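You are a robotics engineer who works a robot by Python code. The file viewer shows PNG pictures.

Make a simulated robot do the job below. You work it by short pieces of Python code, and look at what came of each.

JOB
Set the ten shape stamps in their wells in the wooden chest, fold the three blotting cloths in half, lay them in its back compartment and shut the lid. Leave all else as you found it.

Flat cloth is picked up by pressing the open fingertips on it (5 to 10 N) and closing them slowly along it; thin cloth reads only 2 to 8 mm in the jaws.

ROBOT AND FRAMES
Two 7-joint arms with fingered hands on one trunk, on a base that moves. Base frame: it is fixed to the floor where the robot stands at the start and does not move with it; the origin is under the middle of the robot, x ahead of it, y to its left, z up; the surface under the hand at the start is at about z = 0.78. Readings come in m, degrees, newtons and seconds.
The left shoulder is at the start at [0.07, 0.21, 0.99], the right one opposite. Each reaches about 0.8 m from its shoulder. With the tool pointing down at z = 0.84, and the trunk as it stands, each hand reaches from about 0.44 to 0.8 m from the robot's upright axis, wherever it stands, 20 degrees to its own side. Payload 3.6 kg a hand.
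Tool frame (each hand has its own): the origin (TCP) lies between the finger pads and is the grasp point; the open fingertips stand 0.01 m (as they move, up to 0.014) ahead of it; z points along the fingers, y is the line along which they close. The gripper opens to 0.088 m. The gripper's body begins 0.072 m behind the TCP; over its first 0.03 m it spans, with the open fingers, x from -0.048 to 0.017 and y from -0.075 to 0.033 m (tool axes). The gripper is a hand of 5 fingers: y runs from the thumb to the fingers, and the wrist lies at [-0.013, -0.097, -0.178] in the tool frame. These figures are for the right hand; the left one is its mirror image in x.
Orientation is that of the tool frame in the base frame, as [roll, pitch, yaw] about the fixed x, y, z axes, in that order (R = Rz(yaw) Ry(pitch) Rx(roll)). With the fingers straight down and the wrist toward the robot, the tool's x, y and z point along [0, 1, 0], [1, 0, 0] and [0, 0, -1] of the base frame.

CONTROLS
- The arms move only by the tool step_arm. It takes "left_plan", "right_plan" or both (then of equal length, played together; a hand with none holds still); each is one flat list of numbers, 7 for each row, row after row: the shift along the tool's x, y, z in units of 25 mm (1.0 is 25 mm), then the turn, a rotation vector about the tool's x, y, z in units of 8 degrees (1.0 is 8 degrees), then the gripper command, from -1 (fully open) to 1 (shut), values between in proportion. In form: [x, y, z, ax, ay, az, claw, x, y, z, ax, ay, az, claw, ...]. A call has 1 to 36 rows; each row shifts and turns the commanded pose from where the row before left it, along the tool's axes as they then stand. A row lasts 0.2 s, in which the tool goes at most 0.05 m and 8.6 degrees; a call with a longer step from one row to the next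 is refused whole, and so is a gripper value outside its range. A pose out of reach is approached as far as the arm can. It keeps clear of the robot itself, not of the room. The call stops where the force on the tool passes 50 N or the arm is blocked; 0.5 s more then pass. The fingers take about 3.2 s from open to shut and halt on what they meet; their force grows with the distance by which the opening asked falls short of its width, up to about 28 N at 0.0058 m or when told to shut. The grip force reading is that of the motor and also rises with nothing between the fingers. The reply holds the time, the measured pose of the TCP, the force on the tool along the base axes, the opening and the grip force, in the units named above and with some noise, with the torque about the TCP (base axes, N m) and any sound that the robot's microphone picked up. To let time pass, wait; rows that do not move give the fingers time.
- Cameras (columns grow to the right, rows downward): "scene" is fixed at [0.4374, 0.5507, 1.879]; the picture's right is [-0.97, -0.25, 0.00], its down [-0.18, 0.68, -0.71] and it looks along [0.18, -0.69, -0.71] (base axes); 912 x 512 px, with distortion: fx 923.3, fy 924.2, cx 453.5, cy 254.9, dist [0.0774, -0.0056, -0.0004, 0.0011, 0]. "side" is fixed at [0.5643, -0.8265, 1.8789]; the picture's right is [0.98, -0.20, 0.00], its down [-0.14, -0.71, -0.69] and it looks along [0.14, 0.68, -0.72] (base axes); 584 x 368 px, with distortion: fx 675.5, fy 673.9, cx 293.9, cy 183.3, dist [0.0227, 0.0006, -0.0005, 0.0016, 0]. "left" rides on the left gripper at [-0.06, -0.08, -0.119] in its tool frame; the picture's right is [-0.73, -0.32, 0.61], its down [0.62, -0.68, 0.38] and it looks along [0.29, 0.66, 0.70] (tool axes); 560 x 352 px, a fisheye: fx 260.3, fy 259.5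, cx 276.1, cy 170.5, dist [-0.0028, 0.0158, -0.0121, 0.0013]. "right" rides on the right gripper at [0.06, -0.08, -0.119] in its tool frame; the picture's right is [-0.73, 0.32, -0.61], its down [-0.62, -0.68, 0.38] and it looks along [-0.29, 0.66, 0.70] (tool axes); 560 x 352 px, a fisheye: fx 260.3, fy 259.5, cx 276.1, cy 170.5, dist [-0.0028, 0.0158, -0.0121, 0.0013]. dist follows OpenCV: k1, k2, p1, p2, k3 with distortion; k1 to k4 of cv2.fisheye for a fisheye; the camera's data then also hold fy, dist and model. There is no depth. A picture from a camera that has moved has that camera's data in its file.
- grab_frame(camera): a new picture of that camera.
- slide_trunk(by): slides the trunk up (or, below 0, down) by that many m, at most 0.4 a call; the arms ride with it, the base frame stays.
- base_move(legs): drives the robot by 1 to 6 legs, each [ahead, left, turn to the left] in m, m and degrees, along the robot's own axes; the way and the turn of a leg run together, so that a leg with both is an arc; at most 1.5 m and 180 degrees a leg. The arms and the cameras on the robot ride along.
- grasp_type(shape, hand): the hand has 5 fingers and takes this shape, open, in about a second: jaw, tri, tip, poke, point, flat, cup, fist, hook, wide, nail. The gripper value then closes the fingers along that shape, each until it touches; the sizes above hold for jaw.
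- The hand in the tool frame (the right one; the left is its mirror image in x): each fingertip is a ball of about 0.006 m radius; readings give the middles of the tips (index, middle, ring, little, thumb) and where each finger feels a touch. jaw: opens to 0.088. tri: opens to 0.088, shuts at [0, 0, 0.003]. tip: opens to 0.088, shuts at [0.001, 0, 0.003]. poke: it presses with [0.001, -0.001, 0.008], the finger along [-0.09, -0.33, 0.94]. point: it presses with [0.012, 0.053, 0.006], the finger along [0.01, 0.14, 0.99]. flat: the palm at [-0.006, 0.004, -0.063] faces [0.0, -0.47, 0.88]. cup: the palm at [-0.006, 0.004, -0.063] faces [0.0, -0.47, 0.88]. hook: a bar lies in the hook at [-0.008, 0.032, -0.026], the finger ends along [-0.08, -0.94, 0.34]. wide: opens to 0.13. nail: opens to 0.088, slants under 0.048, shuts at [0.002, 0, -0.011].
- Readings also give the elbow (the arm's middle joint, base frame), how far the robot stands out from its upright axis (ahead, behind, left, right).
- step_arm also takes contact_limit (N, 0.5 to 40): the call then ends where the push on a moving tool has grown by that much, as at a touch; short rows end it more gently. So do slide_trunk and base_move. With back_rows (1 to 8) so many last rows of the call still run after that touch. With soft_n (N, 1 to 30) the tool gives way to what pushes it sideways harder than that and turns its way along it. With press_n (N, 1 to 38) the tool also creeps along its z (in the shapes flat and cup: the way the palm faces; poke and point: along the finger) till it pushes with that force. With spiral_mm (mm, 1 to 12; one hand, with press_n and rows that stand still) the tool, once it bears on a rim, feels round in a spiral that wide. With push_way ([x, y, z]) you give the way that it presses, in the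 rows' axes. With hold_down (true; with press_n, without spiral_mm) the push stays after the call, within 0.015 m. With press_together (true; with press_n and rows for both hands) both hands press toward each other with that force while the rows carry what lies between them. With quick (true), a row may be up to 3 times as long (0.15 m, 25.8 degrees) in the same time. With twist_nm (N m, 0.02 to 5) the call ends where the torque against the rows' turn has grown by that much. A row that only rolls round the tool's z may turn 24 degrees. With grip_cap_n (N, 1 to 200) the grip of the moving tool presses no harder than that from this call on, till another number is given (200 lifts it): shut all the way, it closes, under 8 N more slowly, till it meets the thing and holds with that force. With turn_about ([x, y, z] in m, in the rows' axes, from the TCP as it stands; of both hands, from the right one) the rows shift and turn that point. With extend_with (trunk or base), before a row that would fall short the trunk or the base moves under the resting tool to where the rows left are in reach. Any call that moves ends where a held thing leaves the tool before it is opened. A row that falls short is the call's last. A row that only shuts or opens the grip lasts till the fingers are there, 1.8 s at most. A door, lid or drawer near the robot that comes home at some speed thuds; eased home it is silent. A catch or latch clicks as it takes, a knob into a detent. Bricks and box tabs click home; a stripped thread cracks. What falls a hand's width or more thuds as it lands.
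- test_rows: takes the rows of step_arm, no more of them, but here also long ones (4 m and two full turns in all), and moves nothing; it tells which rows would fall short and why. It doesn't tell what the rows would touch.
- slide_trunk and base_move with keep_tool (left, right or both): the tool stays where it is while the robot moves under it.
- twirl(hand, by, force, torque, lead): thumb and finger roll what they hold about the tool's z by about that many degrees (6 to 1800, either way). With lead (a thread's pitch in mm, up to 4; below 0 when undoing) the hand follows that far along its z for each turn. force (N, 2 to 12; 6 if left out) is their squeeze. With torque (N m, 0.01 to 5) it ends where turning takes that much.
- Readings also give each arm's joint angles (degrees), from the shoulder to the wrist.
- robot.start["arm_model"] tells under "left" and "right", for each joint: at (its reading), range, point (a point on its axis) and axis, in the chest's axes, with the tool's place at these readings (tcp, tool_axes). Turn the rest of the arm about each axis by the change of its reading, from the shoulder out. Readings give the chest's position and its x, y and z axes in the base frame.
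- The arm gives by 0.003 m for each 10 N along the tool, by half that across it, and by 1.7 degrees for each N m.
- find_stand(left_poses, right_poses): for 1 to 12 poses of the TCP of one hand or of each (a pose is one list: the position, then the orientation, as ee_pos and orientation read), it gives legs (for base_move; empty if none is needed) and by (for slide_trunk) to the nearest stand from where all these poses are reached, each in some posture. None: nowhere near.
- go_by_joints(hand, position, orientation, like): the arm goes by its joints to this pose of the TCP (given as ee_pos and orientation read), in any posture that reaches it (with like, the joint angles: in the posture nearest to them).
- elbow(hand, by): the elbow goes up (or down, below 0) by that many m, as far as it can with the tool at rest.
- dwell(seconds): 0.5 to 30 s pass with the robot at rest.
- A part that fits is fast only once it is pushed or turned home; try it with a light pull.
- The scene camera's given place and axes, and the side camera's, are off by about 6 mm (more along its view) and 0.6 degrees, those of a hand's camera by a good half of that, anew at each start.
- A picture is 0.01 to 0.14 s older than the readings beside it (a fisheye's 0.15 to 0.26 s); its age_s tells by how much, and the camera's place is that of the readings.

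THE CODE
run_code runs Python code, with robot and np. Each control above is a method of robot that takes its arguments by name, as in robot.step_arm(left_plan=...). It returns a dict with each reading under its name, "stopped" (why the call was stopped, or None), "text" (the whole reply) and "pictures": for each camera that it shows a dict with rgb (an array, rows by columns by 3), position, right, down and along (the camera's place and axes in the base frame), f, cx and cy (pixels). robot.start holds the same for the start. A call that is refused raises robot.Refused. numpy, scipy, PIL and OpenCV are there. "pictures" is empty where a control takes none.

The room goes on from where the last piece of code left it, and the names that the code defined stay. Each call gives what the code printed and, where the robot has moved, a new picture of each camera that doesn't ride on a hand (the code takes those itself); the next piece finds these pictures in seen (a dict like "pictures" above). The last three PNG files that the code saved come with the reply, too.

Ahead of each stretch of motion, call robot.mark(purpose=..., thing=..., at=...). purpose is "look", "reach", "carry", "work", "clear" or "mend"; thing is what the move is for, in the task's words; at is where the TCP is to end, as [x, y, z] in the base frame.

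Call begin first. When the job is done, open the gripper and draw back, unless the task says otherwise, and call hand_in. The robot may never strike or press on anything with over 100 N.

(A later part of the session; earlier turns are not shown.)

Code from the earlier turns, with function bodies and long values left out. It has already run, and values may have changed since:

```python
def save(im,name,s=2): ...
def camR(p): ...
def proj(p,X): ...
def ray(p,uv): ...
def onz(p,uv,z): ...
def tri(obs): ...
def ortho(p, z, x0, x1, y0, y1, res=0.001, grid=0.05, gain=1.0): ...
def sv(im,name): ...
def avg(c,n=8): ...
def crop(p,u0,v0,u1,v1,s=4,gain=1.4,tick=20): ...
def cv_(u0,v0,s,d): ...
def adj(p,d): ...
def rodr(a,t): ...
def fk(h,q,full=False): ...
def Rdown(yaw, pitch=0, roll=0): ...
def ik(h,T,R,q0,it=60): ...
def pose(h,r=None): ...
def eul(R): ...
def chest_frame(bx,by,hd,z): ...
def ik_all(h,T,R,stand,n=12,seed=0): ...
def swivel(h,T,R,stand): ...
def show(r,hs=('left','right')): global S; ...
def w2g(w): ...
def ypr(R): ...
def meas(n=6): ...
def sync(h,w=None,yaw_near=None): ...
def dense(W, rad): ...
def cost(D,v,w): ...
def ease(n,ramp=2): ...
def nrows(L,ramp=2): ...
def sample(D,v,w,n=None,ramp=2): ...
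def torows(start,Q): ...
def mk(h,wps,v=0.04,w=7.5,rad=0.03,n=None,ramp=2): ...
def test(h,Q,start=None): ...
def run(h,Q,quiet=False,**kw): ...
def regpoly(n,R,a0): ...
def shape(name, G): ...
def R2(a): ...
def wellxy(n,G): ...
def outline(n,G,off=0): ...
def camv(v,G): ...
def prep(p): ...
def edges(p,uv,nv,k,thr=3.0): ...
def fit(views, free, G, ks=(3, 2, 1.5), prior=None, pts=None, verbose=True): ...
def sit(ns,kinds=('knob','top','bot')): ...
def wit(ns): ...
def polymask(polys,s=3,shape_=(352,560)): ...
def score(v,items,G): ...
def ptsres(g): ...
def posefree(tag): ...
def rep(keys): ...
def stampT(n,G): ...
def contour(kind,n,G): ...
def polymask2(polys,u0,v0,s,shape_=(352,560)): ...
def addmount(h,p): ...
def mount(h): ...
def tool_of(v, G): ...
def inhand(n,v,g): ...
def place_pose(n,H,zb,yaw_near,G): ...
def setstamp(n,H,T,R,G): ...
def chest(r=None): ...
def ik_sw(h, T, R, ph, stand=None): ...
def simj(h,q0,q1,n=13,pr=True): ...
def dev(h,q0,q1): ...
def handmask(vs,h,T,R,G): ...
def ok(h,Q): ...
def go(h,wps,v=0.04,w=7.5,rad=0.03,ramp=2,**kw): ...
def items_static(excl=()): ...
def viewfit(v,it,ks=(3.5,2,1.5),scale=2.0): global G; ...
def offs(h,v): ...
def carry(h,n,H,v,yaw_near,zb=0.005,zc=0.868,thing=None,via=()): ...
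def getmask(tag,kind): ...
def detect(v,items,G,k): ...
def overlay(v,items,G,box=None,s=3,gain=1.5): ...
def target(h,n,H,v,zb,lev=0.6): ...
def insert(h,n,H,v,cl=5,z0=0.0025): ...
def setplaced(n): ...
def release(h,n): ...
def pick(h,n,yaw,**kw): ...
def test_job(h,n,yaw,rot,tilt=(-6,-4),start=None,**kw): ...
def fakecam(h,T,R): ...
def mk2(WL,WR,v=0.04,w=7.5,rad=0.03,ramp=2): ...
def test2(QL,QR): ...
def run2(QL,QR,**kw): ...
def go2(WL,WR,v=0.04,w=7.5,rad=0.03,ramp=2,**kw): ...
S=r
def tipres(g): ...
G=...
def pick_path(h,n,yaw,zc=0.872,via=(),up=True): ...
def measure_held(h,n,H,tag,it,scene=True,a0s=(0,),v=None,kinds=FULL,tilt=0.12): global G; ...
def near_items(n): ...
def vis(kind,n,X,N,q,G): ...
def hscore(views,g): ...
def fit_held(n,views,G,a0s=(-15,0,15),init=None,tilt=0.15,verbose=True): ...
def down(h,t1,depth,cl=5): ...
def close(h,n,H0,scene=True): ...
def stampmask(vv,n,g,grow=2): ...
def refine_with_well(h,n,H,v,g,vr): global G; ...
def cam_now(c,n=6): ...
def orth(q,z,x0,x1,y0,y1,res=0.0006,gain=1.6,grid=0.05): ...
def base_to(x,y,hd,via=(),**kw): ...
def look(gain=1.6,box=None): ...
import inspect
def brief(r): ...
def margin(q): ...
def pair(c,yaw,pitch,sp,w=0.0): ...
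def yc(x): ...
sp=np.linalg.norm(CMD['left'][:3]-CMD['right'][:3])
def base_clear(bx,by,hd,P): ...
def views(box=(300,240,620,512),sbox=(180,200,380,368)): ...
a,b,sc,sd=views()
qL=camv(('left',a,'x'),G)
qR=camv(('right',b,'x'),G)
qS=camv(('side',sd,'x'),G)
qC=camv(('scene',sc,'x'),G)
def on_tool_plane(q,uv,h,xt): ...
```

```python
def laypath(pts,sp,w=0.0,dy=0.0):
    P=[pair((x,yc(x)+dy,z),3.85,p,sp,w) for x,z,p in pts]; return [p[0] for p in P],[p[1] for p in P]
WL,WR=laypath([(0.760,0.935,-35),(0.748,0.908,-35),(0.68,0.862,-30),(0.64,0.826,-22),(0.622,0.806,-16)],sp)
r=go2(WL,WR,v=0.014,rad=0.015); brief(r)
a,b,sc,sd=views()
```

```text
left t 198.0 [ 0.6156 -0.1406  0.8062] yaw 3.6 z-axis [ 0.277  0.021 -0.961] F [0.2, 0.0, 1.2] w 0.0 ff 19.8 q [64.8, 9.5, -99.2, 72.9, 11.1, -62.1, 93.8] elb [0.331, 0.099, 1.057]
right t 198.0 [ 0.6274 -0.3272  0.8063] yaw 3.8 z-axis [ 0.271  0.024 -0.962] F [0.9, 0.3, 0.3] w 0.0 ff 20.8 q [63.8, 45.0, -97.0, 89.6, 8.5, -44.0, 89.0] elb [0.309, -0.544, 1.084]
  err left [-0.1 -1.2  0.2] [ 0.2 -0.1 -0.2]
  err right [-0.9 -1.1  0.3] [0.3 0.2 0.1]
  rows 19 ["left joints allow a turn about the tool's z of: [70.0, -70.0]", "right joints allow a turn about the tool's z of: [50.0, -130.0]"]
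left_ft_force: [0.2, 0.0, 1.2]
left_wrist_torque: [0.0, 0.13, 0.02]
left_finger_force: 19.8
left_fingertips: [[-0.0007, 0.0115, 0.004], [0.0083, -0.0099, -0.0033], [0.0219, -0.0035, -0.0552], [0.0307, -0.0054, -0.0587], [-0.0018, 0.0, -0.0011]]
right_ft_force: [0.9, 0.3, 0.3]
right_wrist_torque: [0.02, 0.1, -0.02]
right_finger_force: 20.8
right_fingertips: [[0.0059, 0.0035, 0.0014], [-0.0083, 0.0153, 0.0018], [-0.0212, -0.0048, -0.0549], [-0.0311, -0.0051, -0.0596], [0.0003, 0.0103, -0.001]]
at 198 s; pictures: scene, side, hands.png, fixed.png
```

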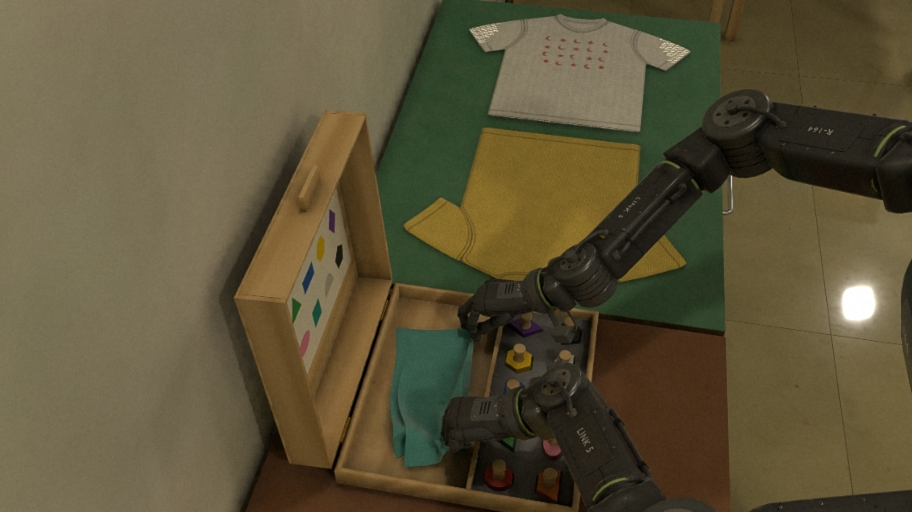

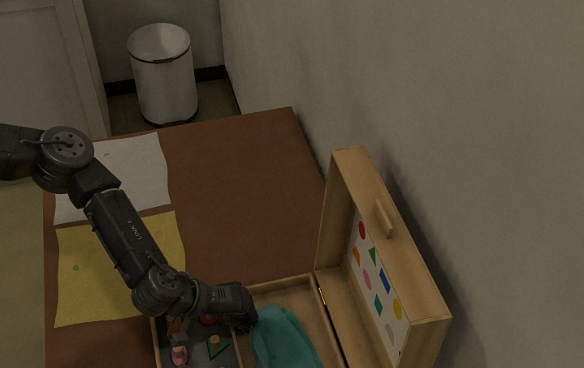

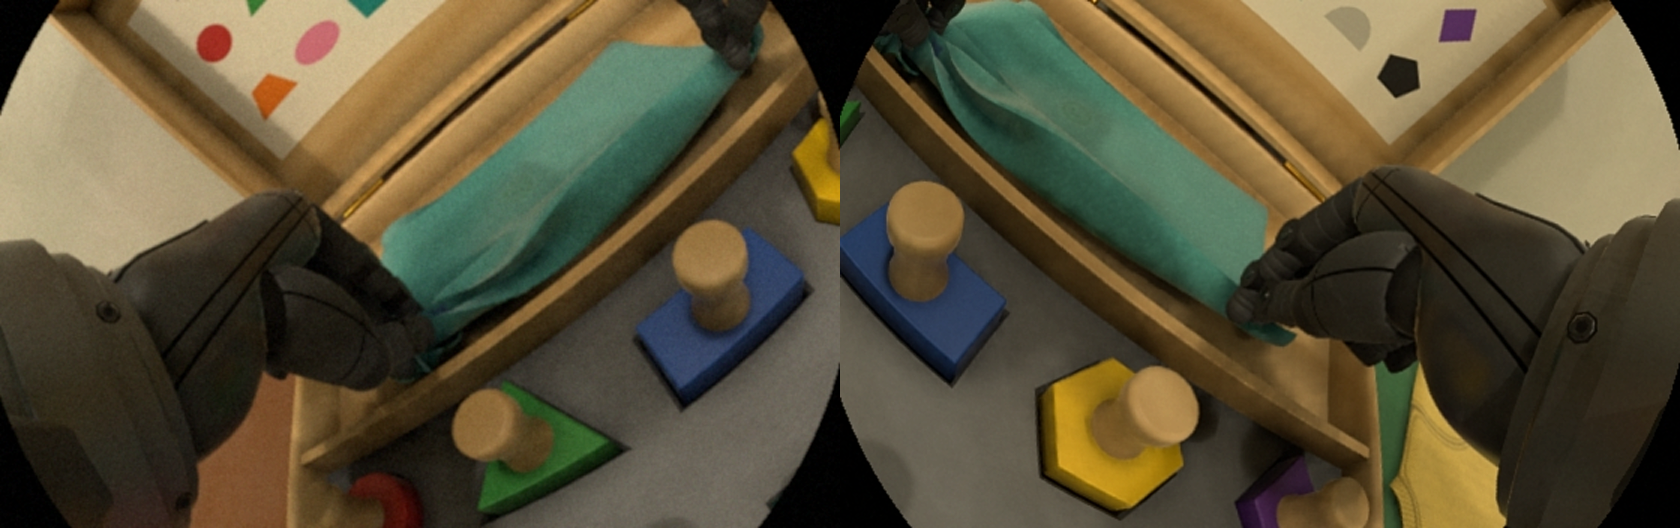

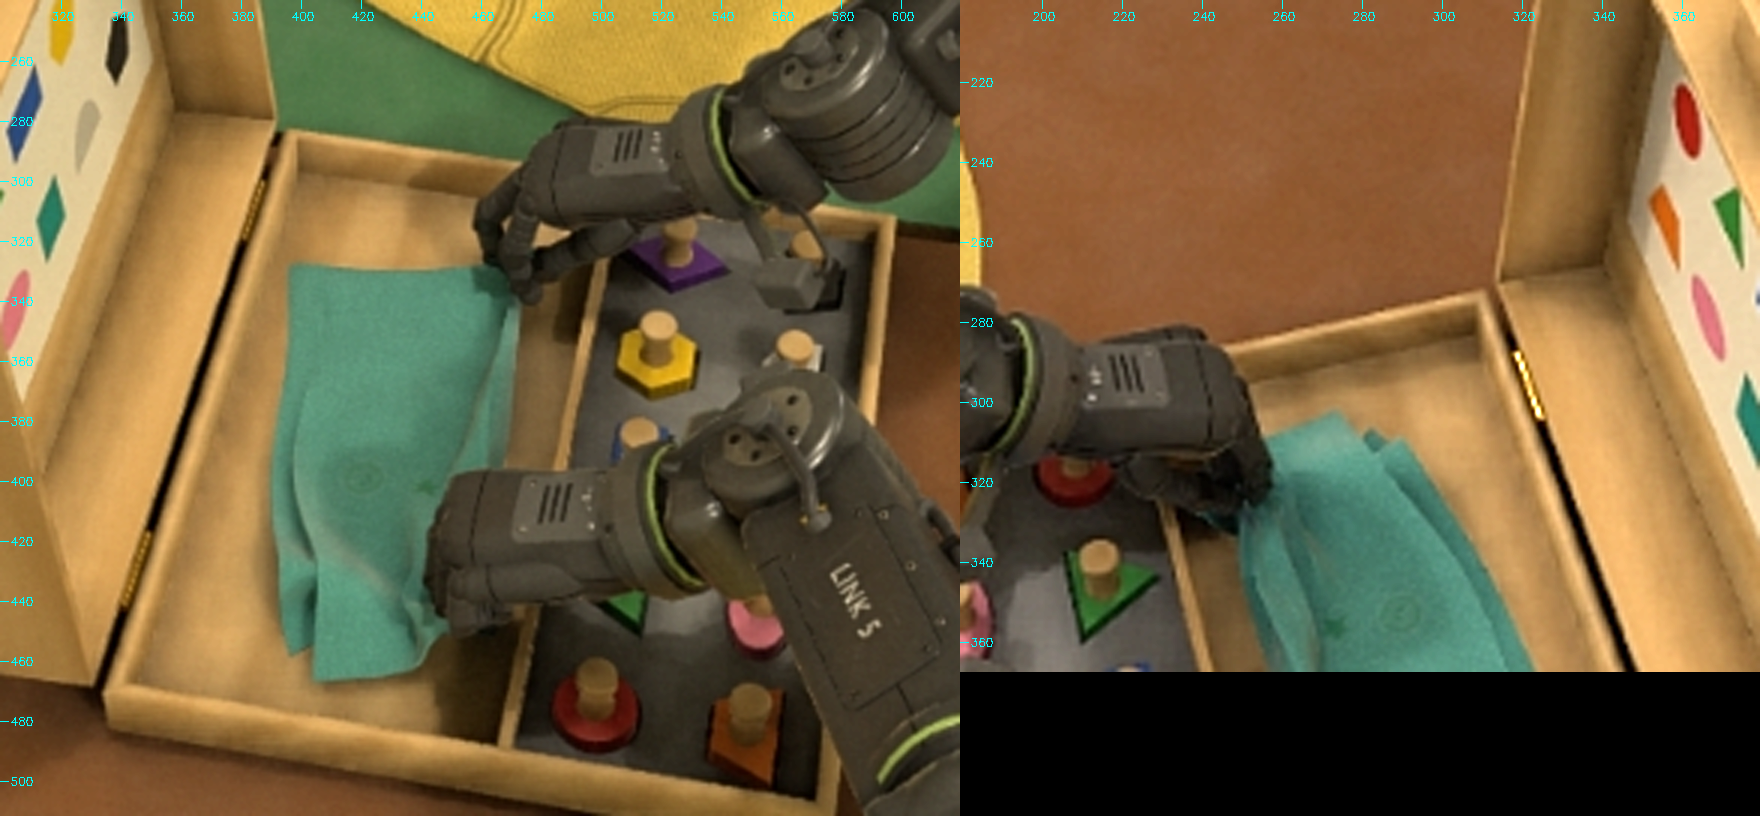

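```python
robot.mark(purpose='clear',thing='teal blotting cloth',at=[0.625,-0.139,0.88])
WL,WR=laypath([(0.631,0.809,-14)],sp,0.036)
QL,QR=mk2(WL,WR,v=0.01,ramp=1)
QL=np.vstack([QL,QL[-1:],QL[-1:]]); QR=np.vstack([QR,QR[-1:],QR[-1:]])
r=run2(QL,QR,contact_limit=8); brief(r)
a,b,sc,sd=views()
```

```text
left t 200.4 [ 0.624  -0.1394  0.8092] yaw 3.6 z-axis [ 0.241  0.017 -0.97 ] F [0.3, 0.3, 1.1] w 0.0383 ff 0.1 q [66.3, 8.6, -99.3, 70.1, 15.6, -60.0, 91.5] elb [0.335, 0.094, 1.065]
right t 200.4 [ 0.6366 -0.3263  0.8096] yaw 3.7 z-axis [ 0.243  0.02  -0.97 ] F [0.4, -0.3, 0.7] w 0.0386 ff 0.0 q [65.7, 43.6, -97.7, 86.9, 13.4, -42.9, 85.8] elb [0.316, -0.537, 1.09]
  err left [-0.7 -0.6  0.2] [ 0.1  0.  -0.2]
  err right [-0.7 -0.8  0.6] [ 0.2 -0.1 -0.1]
  rows 8 ["left joints allow a turn about the tool's z of: [60.0, -60.0]", "right joints allow a turn about the tool's z of: [120.0, -110.0]"]
left_ft_force: [0.3, 0.3, 1.1]
left_mean force: [0.92, 0.38, 2.46]
left_wrist_torque: [-0.03, 0.09, 0.0]
left_finger_force: 0.1
left_fingertips: [[-0.0071, 0.024, 0.0032], [0.0073, 0.0249, 0.0027], [0.0213, -0.0063, -0.0464], [0.0306, -0.0049, -0.053], [0.0004, -0.0288, 0.0012]]
right_ft_force: [0.4, -0.3, 0.7]
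right_mean force: [1.82, 0.28, 1.96]
right_wrist_torque: [0.06, 0.04, 0.01]
right_finger_force: 0.0
right_fingertips: [[0.0081, 0.0241, 0.0029], [-0.0071, 0.0242, 0.0026], [-0.0207, -0.0056, -0.0469], [-0.0307, -0.007, -0.0522], [-0.0008, -0.029, 0.0035]]
right_touch: [-, -, -, -, [-0.0006, -0.0412, -0.0108]]
at 200 s; pictures: scene, side, hands.png, fixed.png
```

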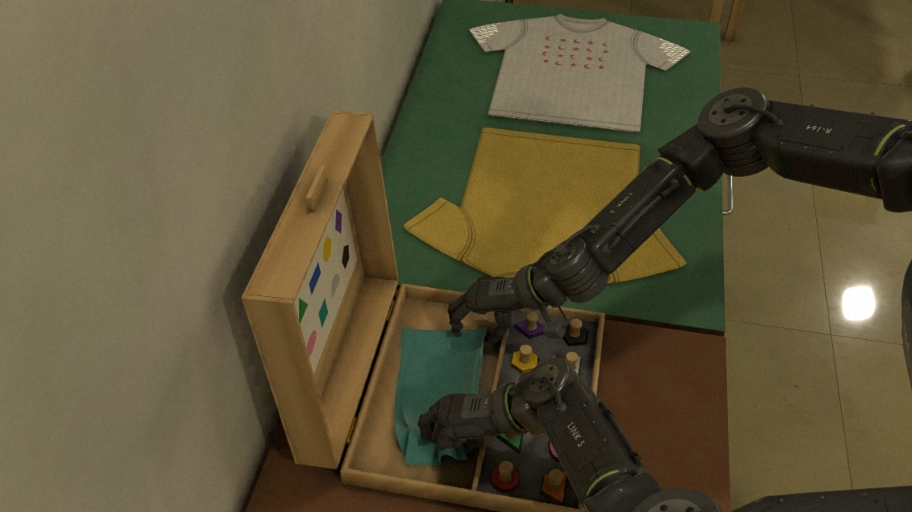

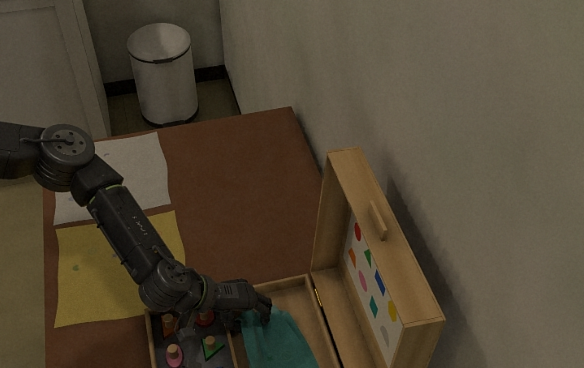

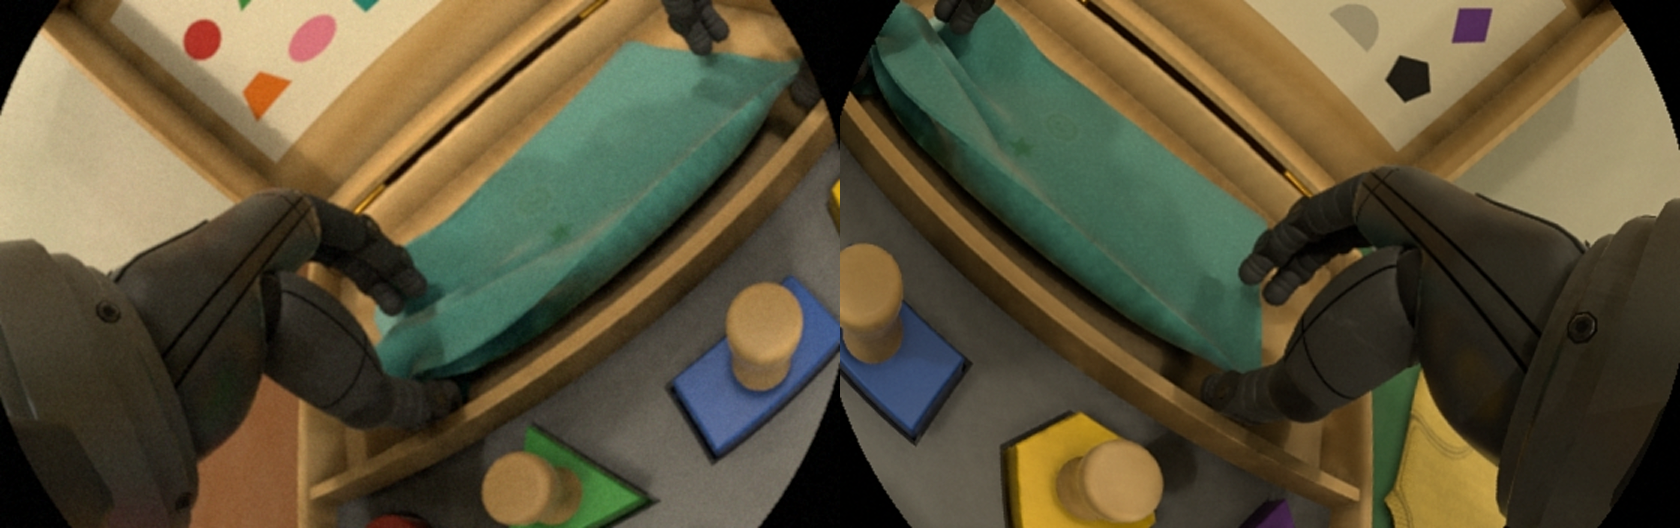

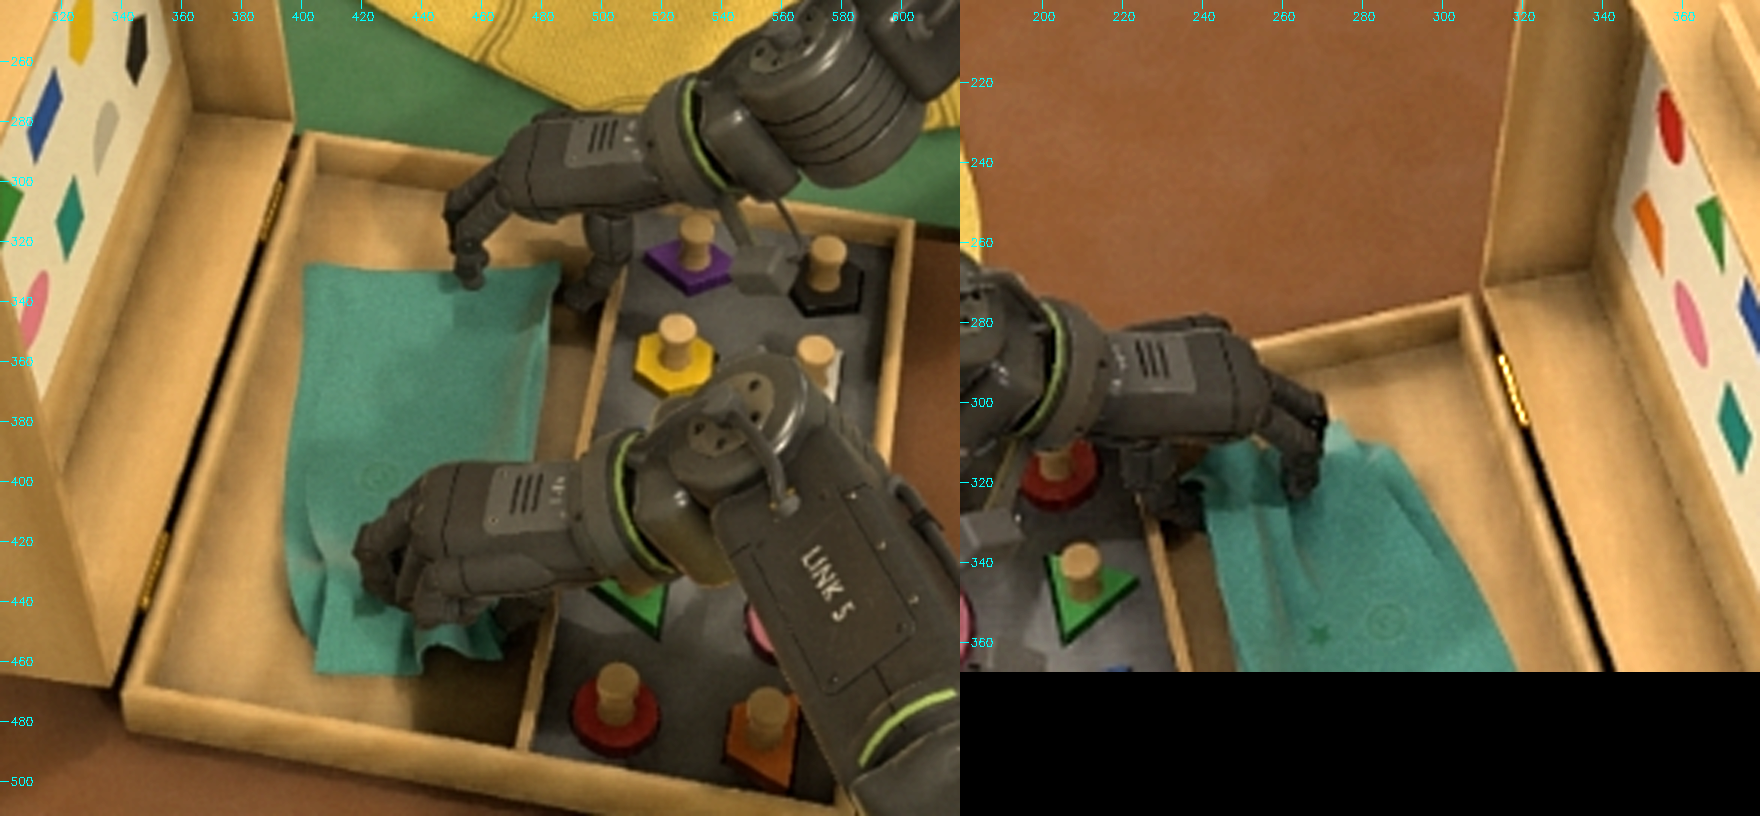

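```python
qL=camv(('left',a,'x'),G); qR=camv(('right',b,'x'),G); qS=camv(('side',sd,'x'),G); qC=camv(('scene',sc,'x'),G)
ims=[np.array(orth(q,0.793,0.56,0.80,-0.42,-0.04,0.0005,1.7,0.02)) for q in (qC,qL,qR)]
print([i.shape for i in ims])
sv(np.vstack(ims) if ims[0].shape[1]>ims[0].shape[0] else np.hstack(ims),'orth.png')
```

```text
[(481, 761, 3), (481, 761, 3), (481, 761, 3)]
at 200 s; pictures: orth.png
```

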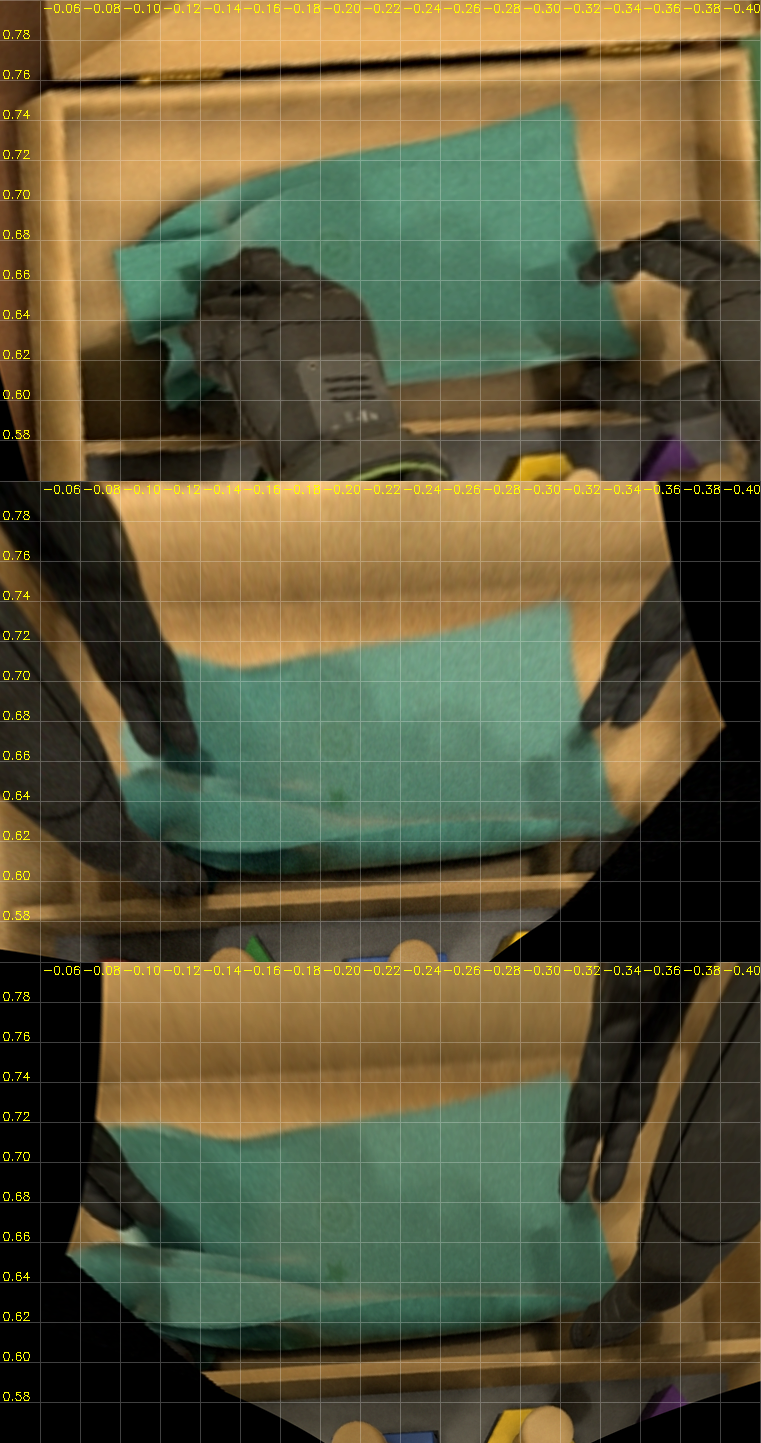

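```python
sc=avg('scene',10); sd=avg('side',12); b=avg('right',6); a=avg('left',6)
A=np.array(crop(sc,380,390,490,480,8,2.0,10)); B=np.array(crop(sd,225,290,325,368,9,2.6,10))
C=np.array(crop(b,0,0,130,110,6.5,2.0,10)); D=np.array(crop(a,220,130,360,270,5,2.0,10))
def hs(*X):
    H=max(x.shape[0] for x in X); return np.hstack([np.pad(x,((0,H-x.shape[0]),(0,0),(0,0))) for x in X])
sv(hs(A,B),'z1.png'); sv(hs(C,D),'z2.png')
```

```text
at 200 s; pictures: z1.png, z2.png
```

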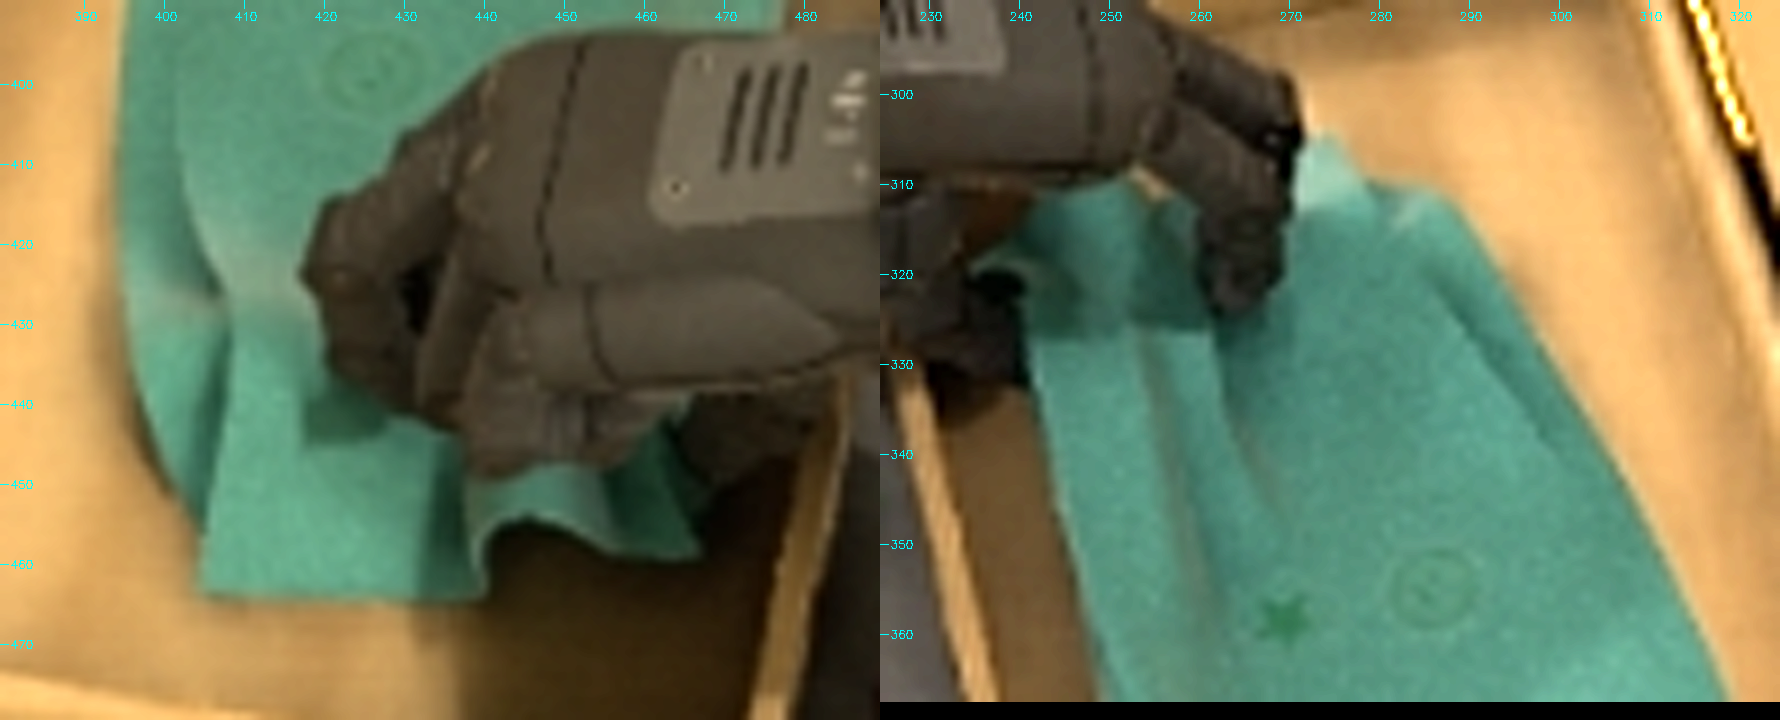

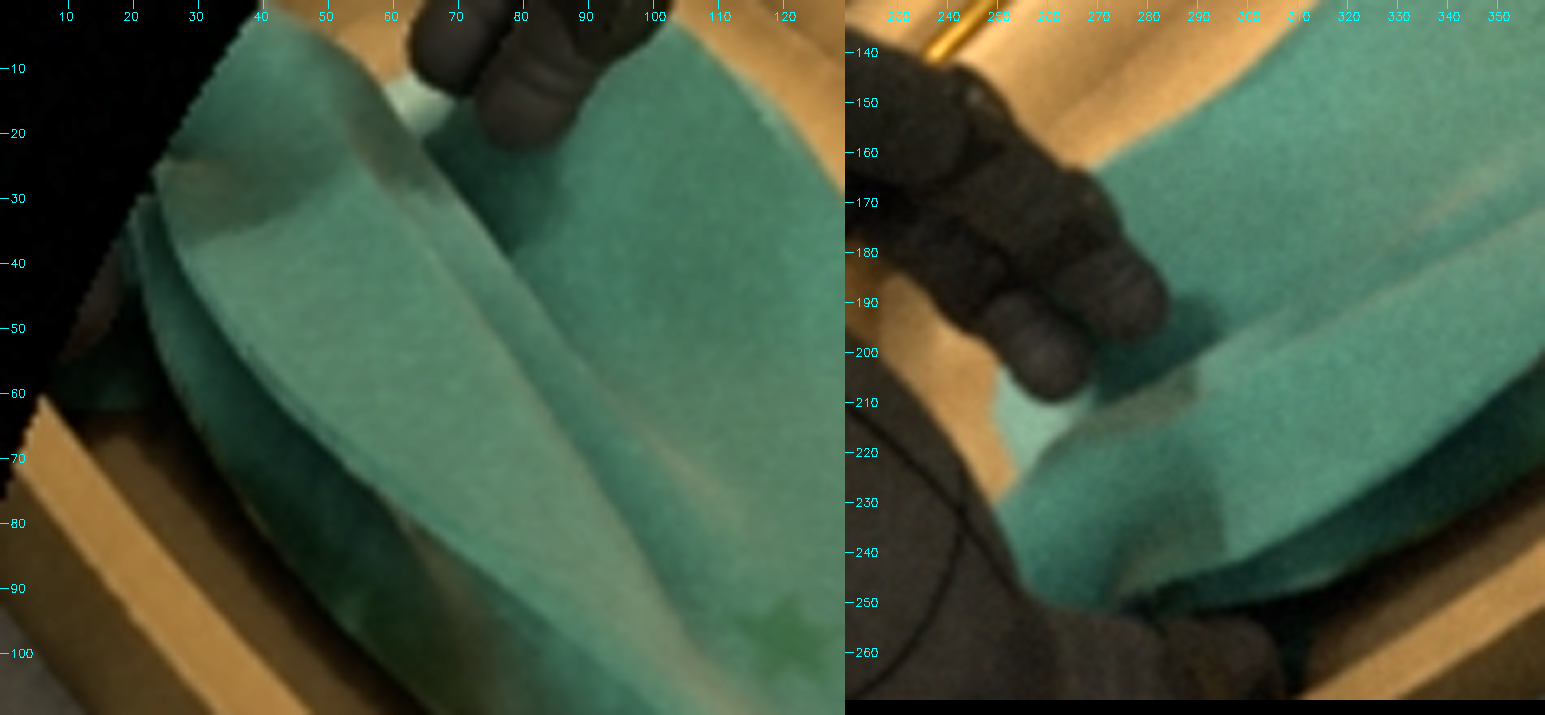

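```python
WL,WR=laypath([(0.638,0.822,-12),(0.645,0.875,-4)],sp,0.036)
r=go2(WL,WR,v=0.016,rad=0.01); brief(r)
a,b,sc,sd=views()
sc=avg('scene',10); sd=avg('side',12)
A=np.array(crop(sc,370,380,500,485,7,2.0,10)); B=np.array(crop(sd,225,290,325,368,9,2.6,10))
sv(hs(A,B),'z1.png')
```

```text
left t 202.4 [ 0.6384 -0.1386  0.8754] yaw 3.7 z-axis [ 0.068  0.006 -0.998] F [-0.1, 0.4, 0.6] w 0.0367 ff 0.1 q [74.8, 8.6, -93.9, 69.0, 37.6, -63.5, 75.6] elb [0.352, 0.0949, 1.11]
right t 202.4 [ 0.6507 -0.3254  0.8755] yaw 3.8 z-axis [ 0.066  0.008 -0.998] F [0.2, 0.5, -0.2] w 0.0359 ff 0.0 q [80.0, 42.8, -101.3, 86.0, 44.4, -47.1, 66.1] elb [0.336, -0.533, 1.144]
  err left [-0.3 -0.8  0.4] [ 0.1  0.1 -0.1]
  err right [-0.6 -0.8  0.5] [ 0.2  0.2 -0. ]
  rows 7 ["left joints allow a turn about the tool's z of: [90.0, -50.0]", "right joints allow a turn about the tool's z of: [100.0, -20.0]"]
left_ft_force: [-0.1, 0.4, 0.6]
left_wrist_torque: [-0.03, 0.05, -0.01]
left_finger_force: 0.1
left_fingertips: [[-0.0071, 0.024, 0.0032], [0.0073, 0.0249, 0.0027], [0.0213, -0.0063, -0.0464], [0.0306, -0.0049, -0.053], [-0.0004, -0.0247, 0.0024]]
right_ft_force: [0.2, 0.5, -0.2]
right_wrist_torque: [-0.04, 0.0, -0.04]
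right_finger_force: 0.0
right_fingertips: [[0.0081, 0.0241, 0.0029], [-0.0071, 0.0242, 0.0026], [-0.0207, -0.0056, -0.0469], [-0.0307, -0.007, -0.0522], [0.0002, -0.0245, 0.0034]]
at 202 s; pictures: scene, side, hands.png, fixed.png, z1.png
```

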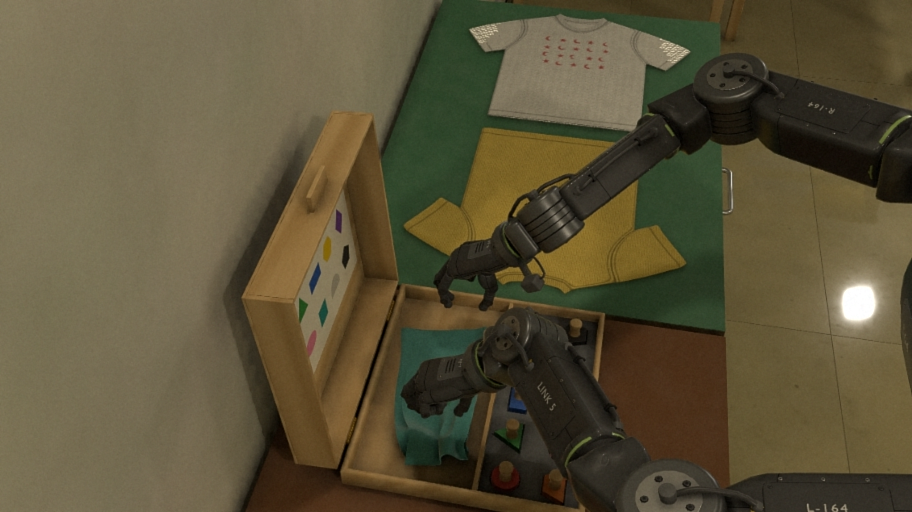

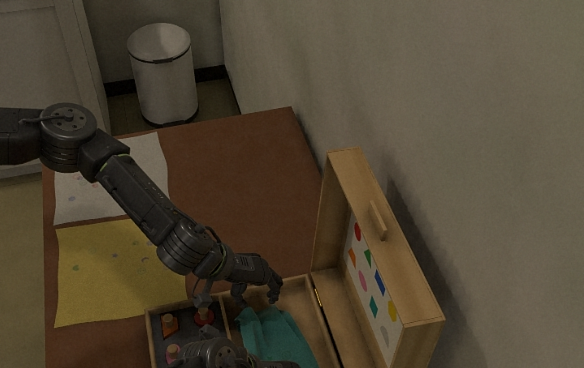

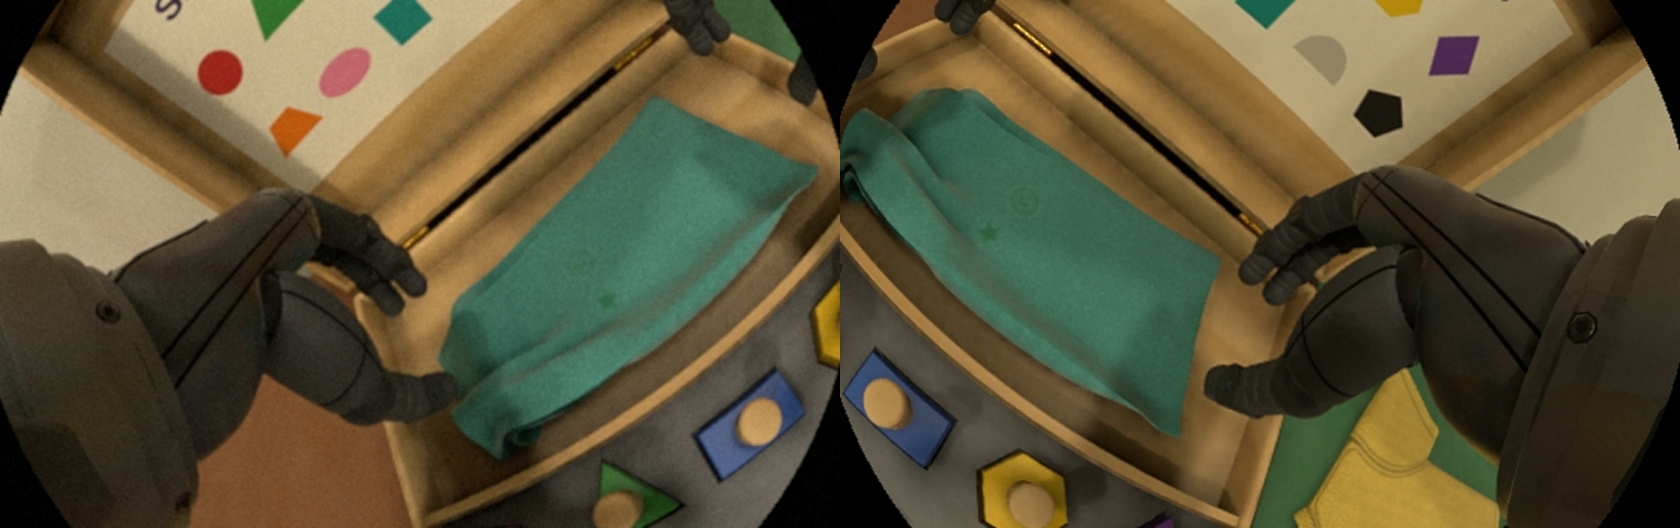

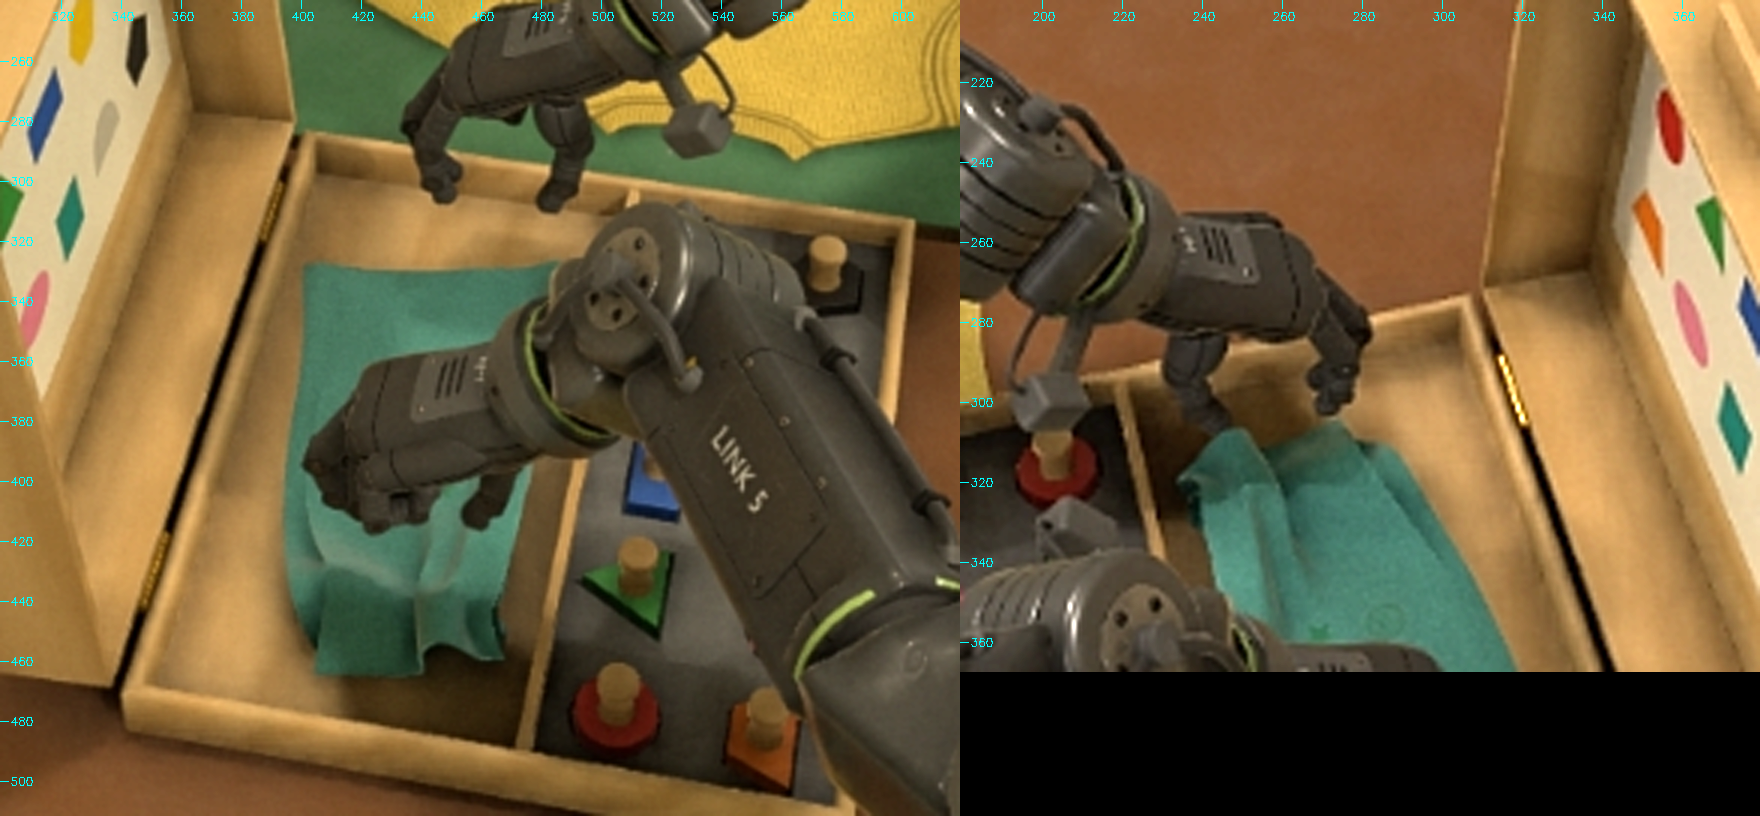

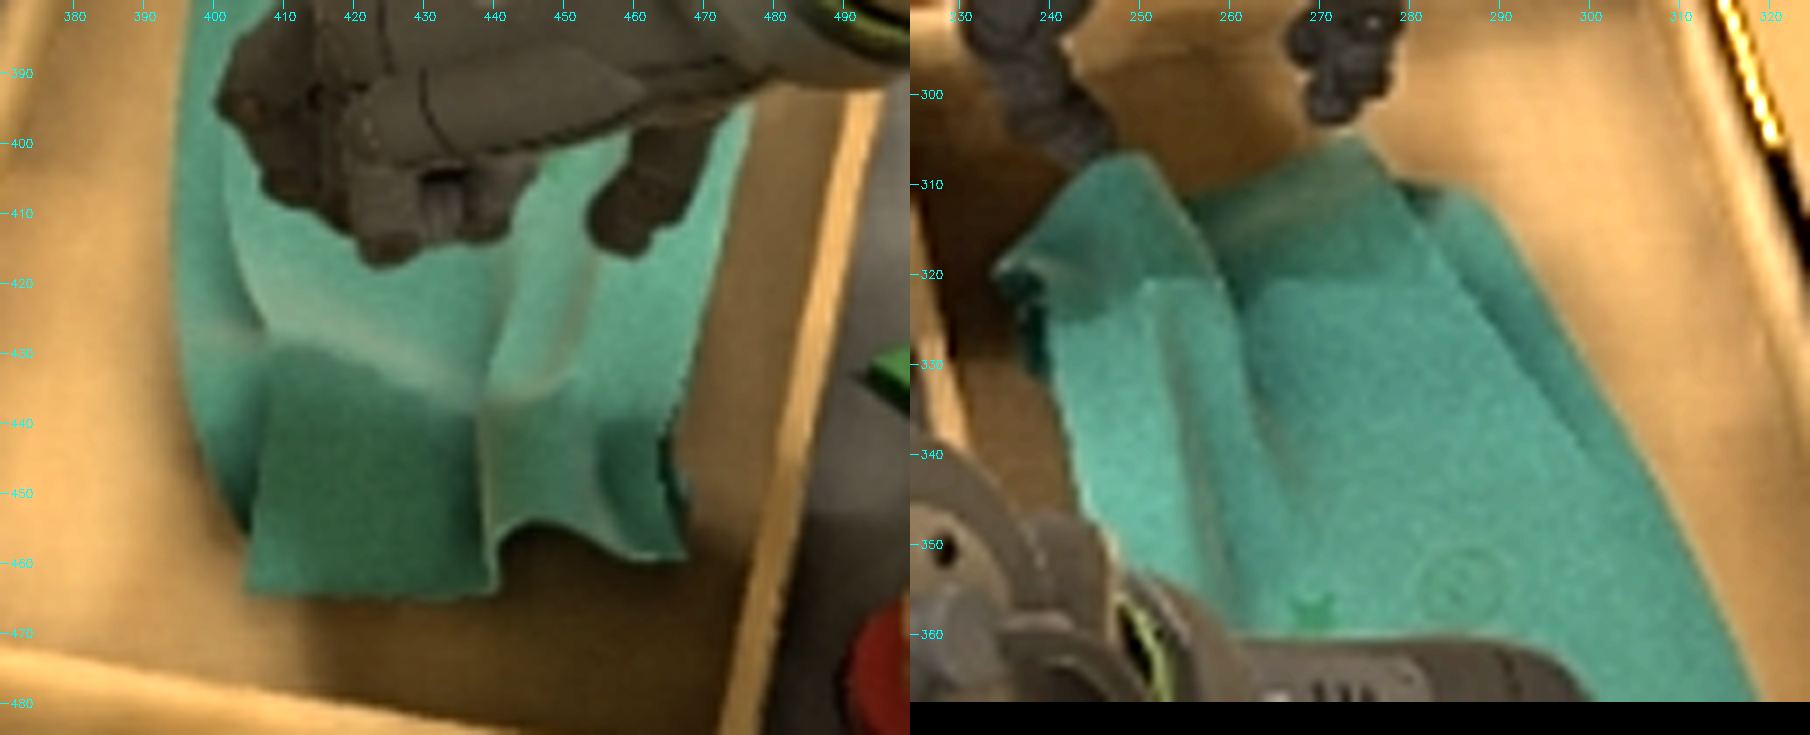

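```python
a=avg('left',8); b=avg('right',8)
qL=camv(('left',a,'x'),G); qR=camv(('right',b,'x'),G); qS=camv(('side',sd,'x'),G); qC=camv(('scene',sc,'x'),G)
print('FL',tri([(qC,(404.5,464.5)),(qS,(274,304.5)),(qL,(439/1.5,357/1.5))]))
print('foldL',tri([(qC,(467.5,459.5)),(qS,(234,319)),(qL,(500/1.5,457/1.5))]))
print('hump',tri([(qC,(445,453)),(qS,(248,306.5))]))
print('FR',tri([(qC,(401,327.5)),(qL,(655/1.5,97/1.5)),(qR,((1219-840)/1.5,258/1.5))]))
print('foldR',tri([(qL,(817/1.5,166/1.5)),(qR,((1179-840)/1.5,437/1.5))]))
print('smiley',tri([(qS,(285.5,354.5)),(qL,(581/1.5,263/1.5)),(qR,((1025-840)/1.5,201/1.5))]))
print('star',tri([(qS,(269,357.5)),(qL,(605/1.5,300/1.5)),(qR,((989-840)/1.5,233/1.5))]))
C=np.array(crop(b,0,40,170,210,5,2.0,10)); D=np.array(crop(a,270,150,440,320,5,2.0,10))
sv(hs(C,D),'z2.png')
```

```text
FL (array([ 0.6742, -0.097 ,  0.7909]), [0.0005, 0.0017, 0.0018])
foldL (array([ 0.5937, -0.1198,  0.8006]), [0.0005, 0.001, 0.0012])
hump (array([ 0.6221, -0.1094,  0.8199]), [0.0003, 0.0003])
FR (array([ 0.7477, -0.324 ,  0.7911]), [0.0019, 0.0033, 0.0025])
foldR (array([ 0.6219, -0.3516,  0.8023]), [0.0009, 0.0009])
smiley (array([ 0.674 , -0.2072,  0.7943]), [0.0007, 0.0018, 0.0012])
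star (array([ 0.6443, -0.2077,  0.7952]), [0.0004, 0.0008, 0.0008])
at 202 s; pictures: z2.png
```

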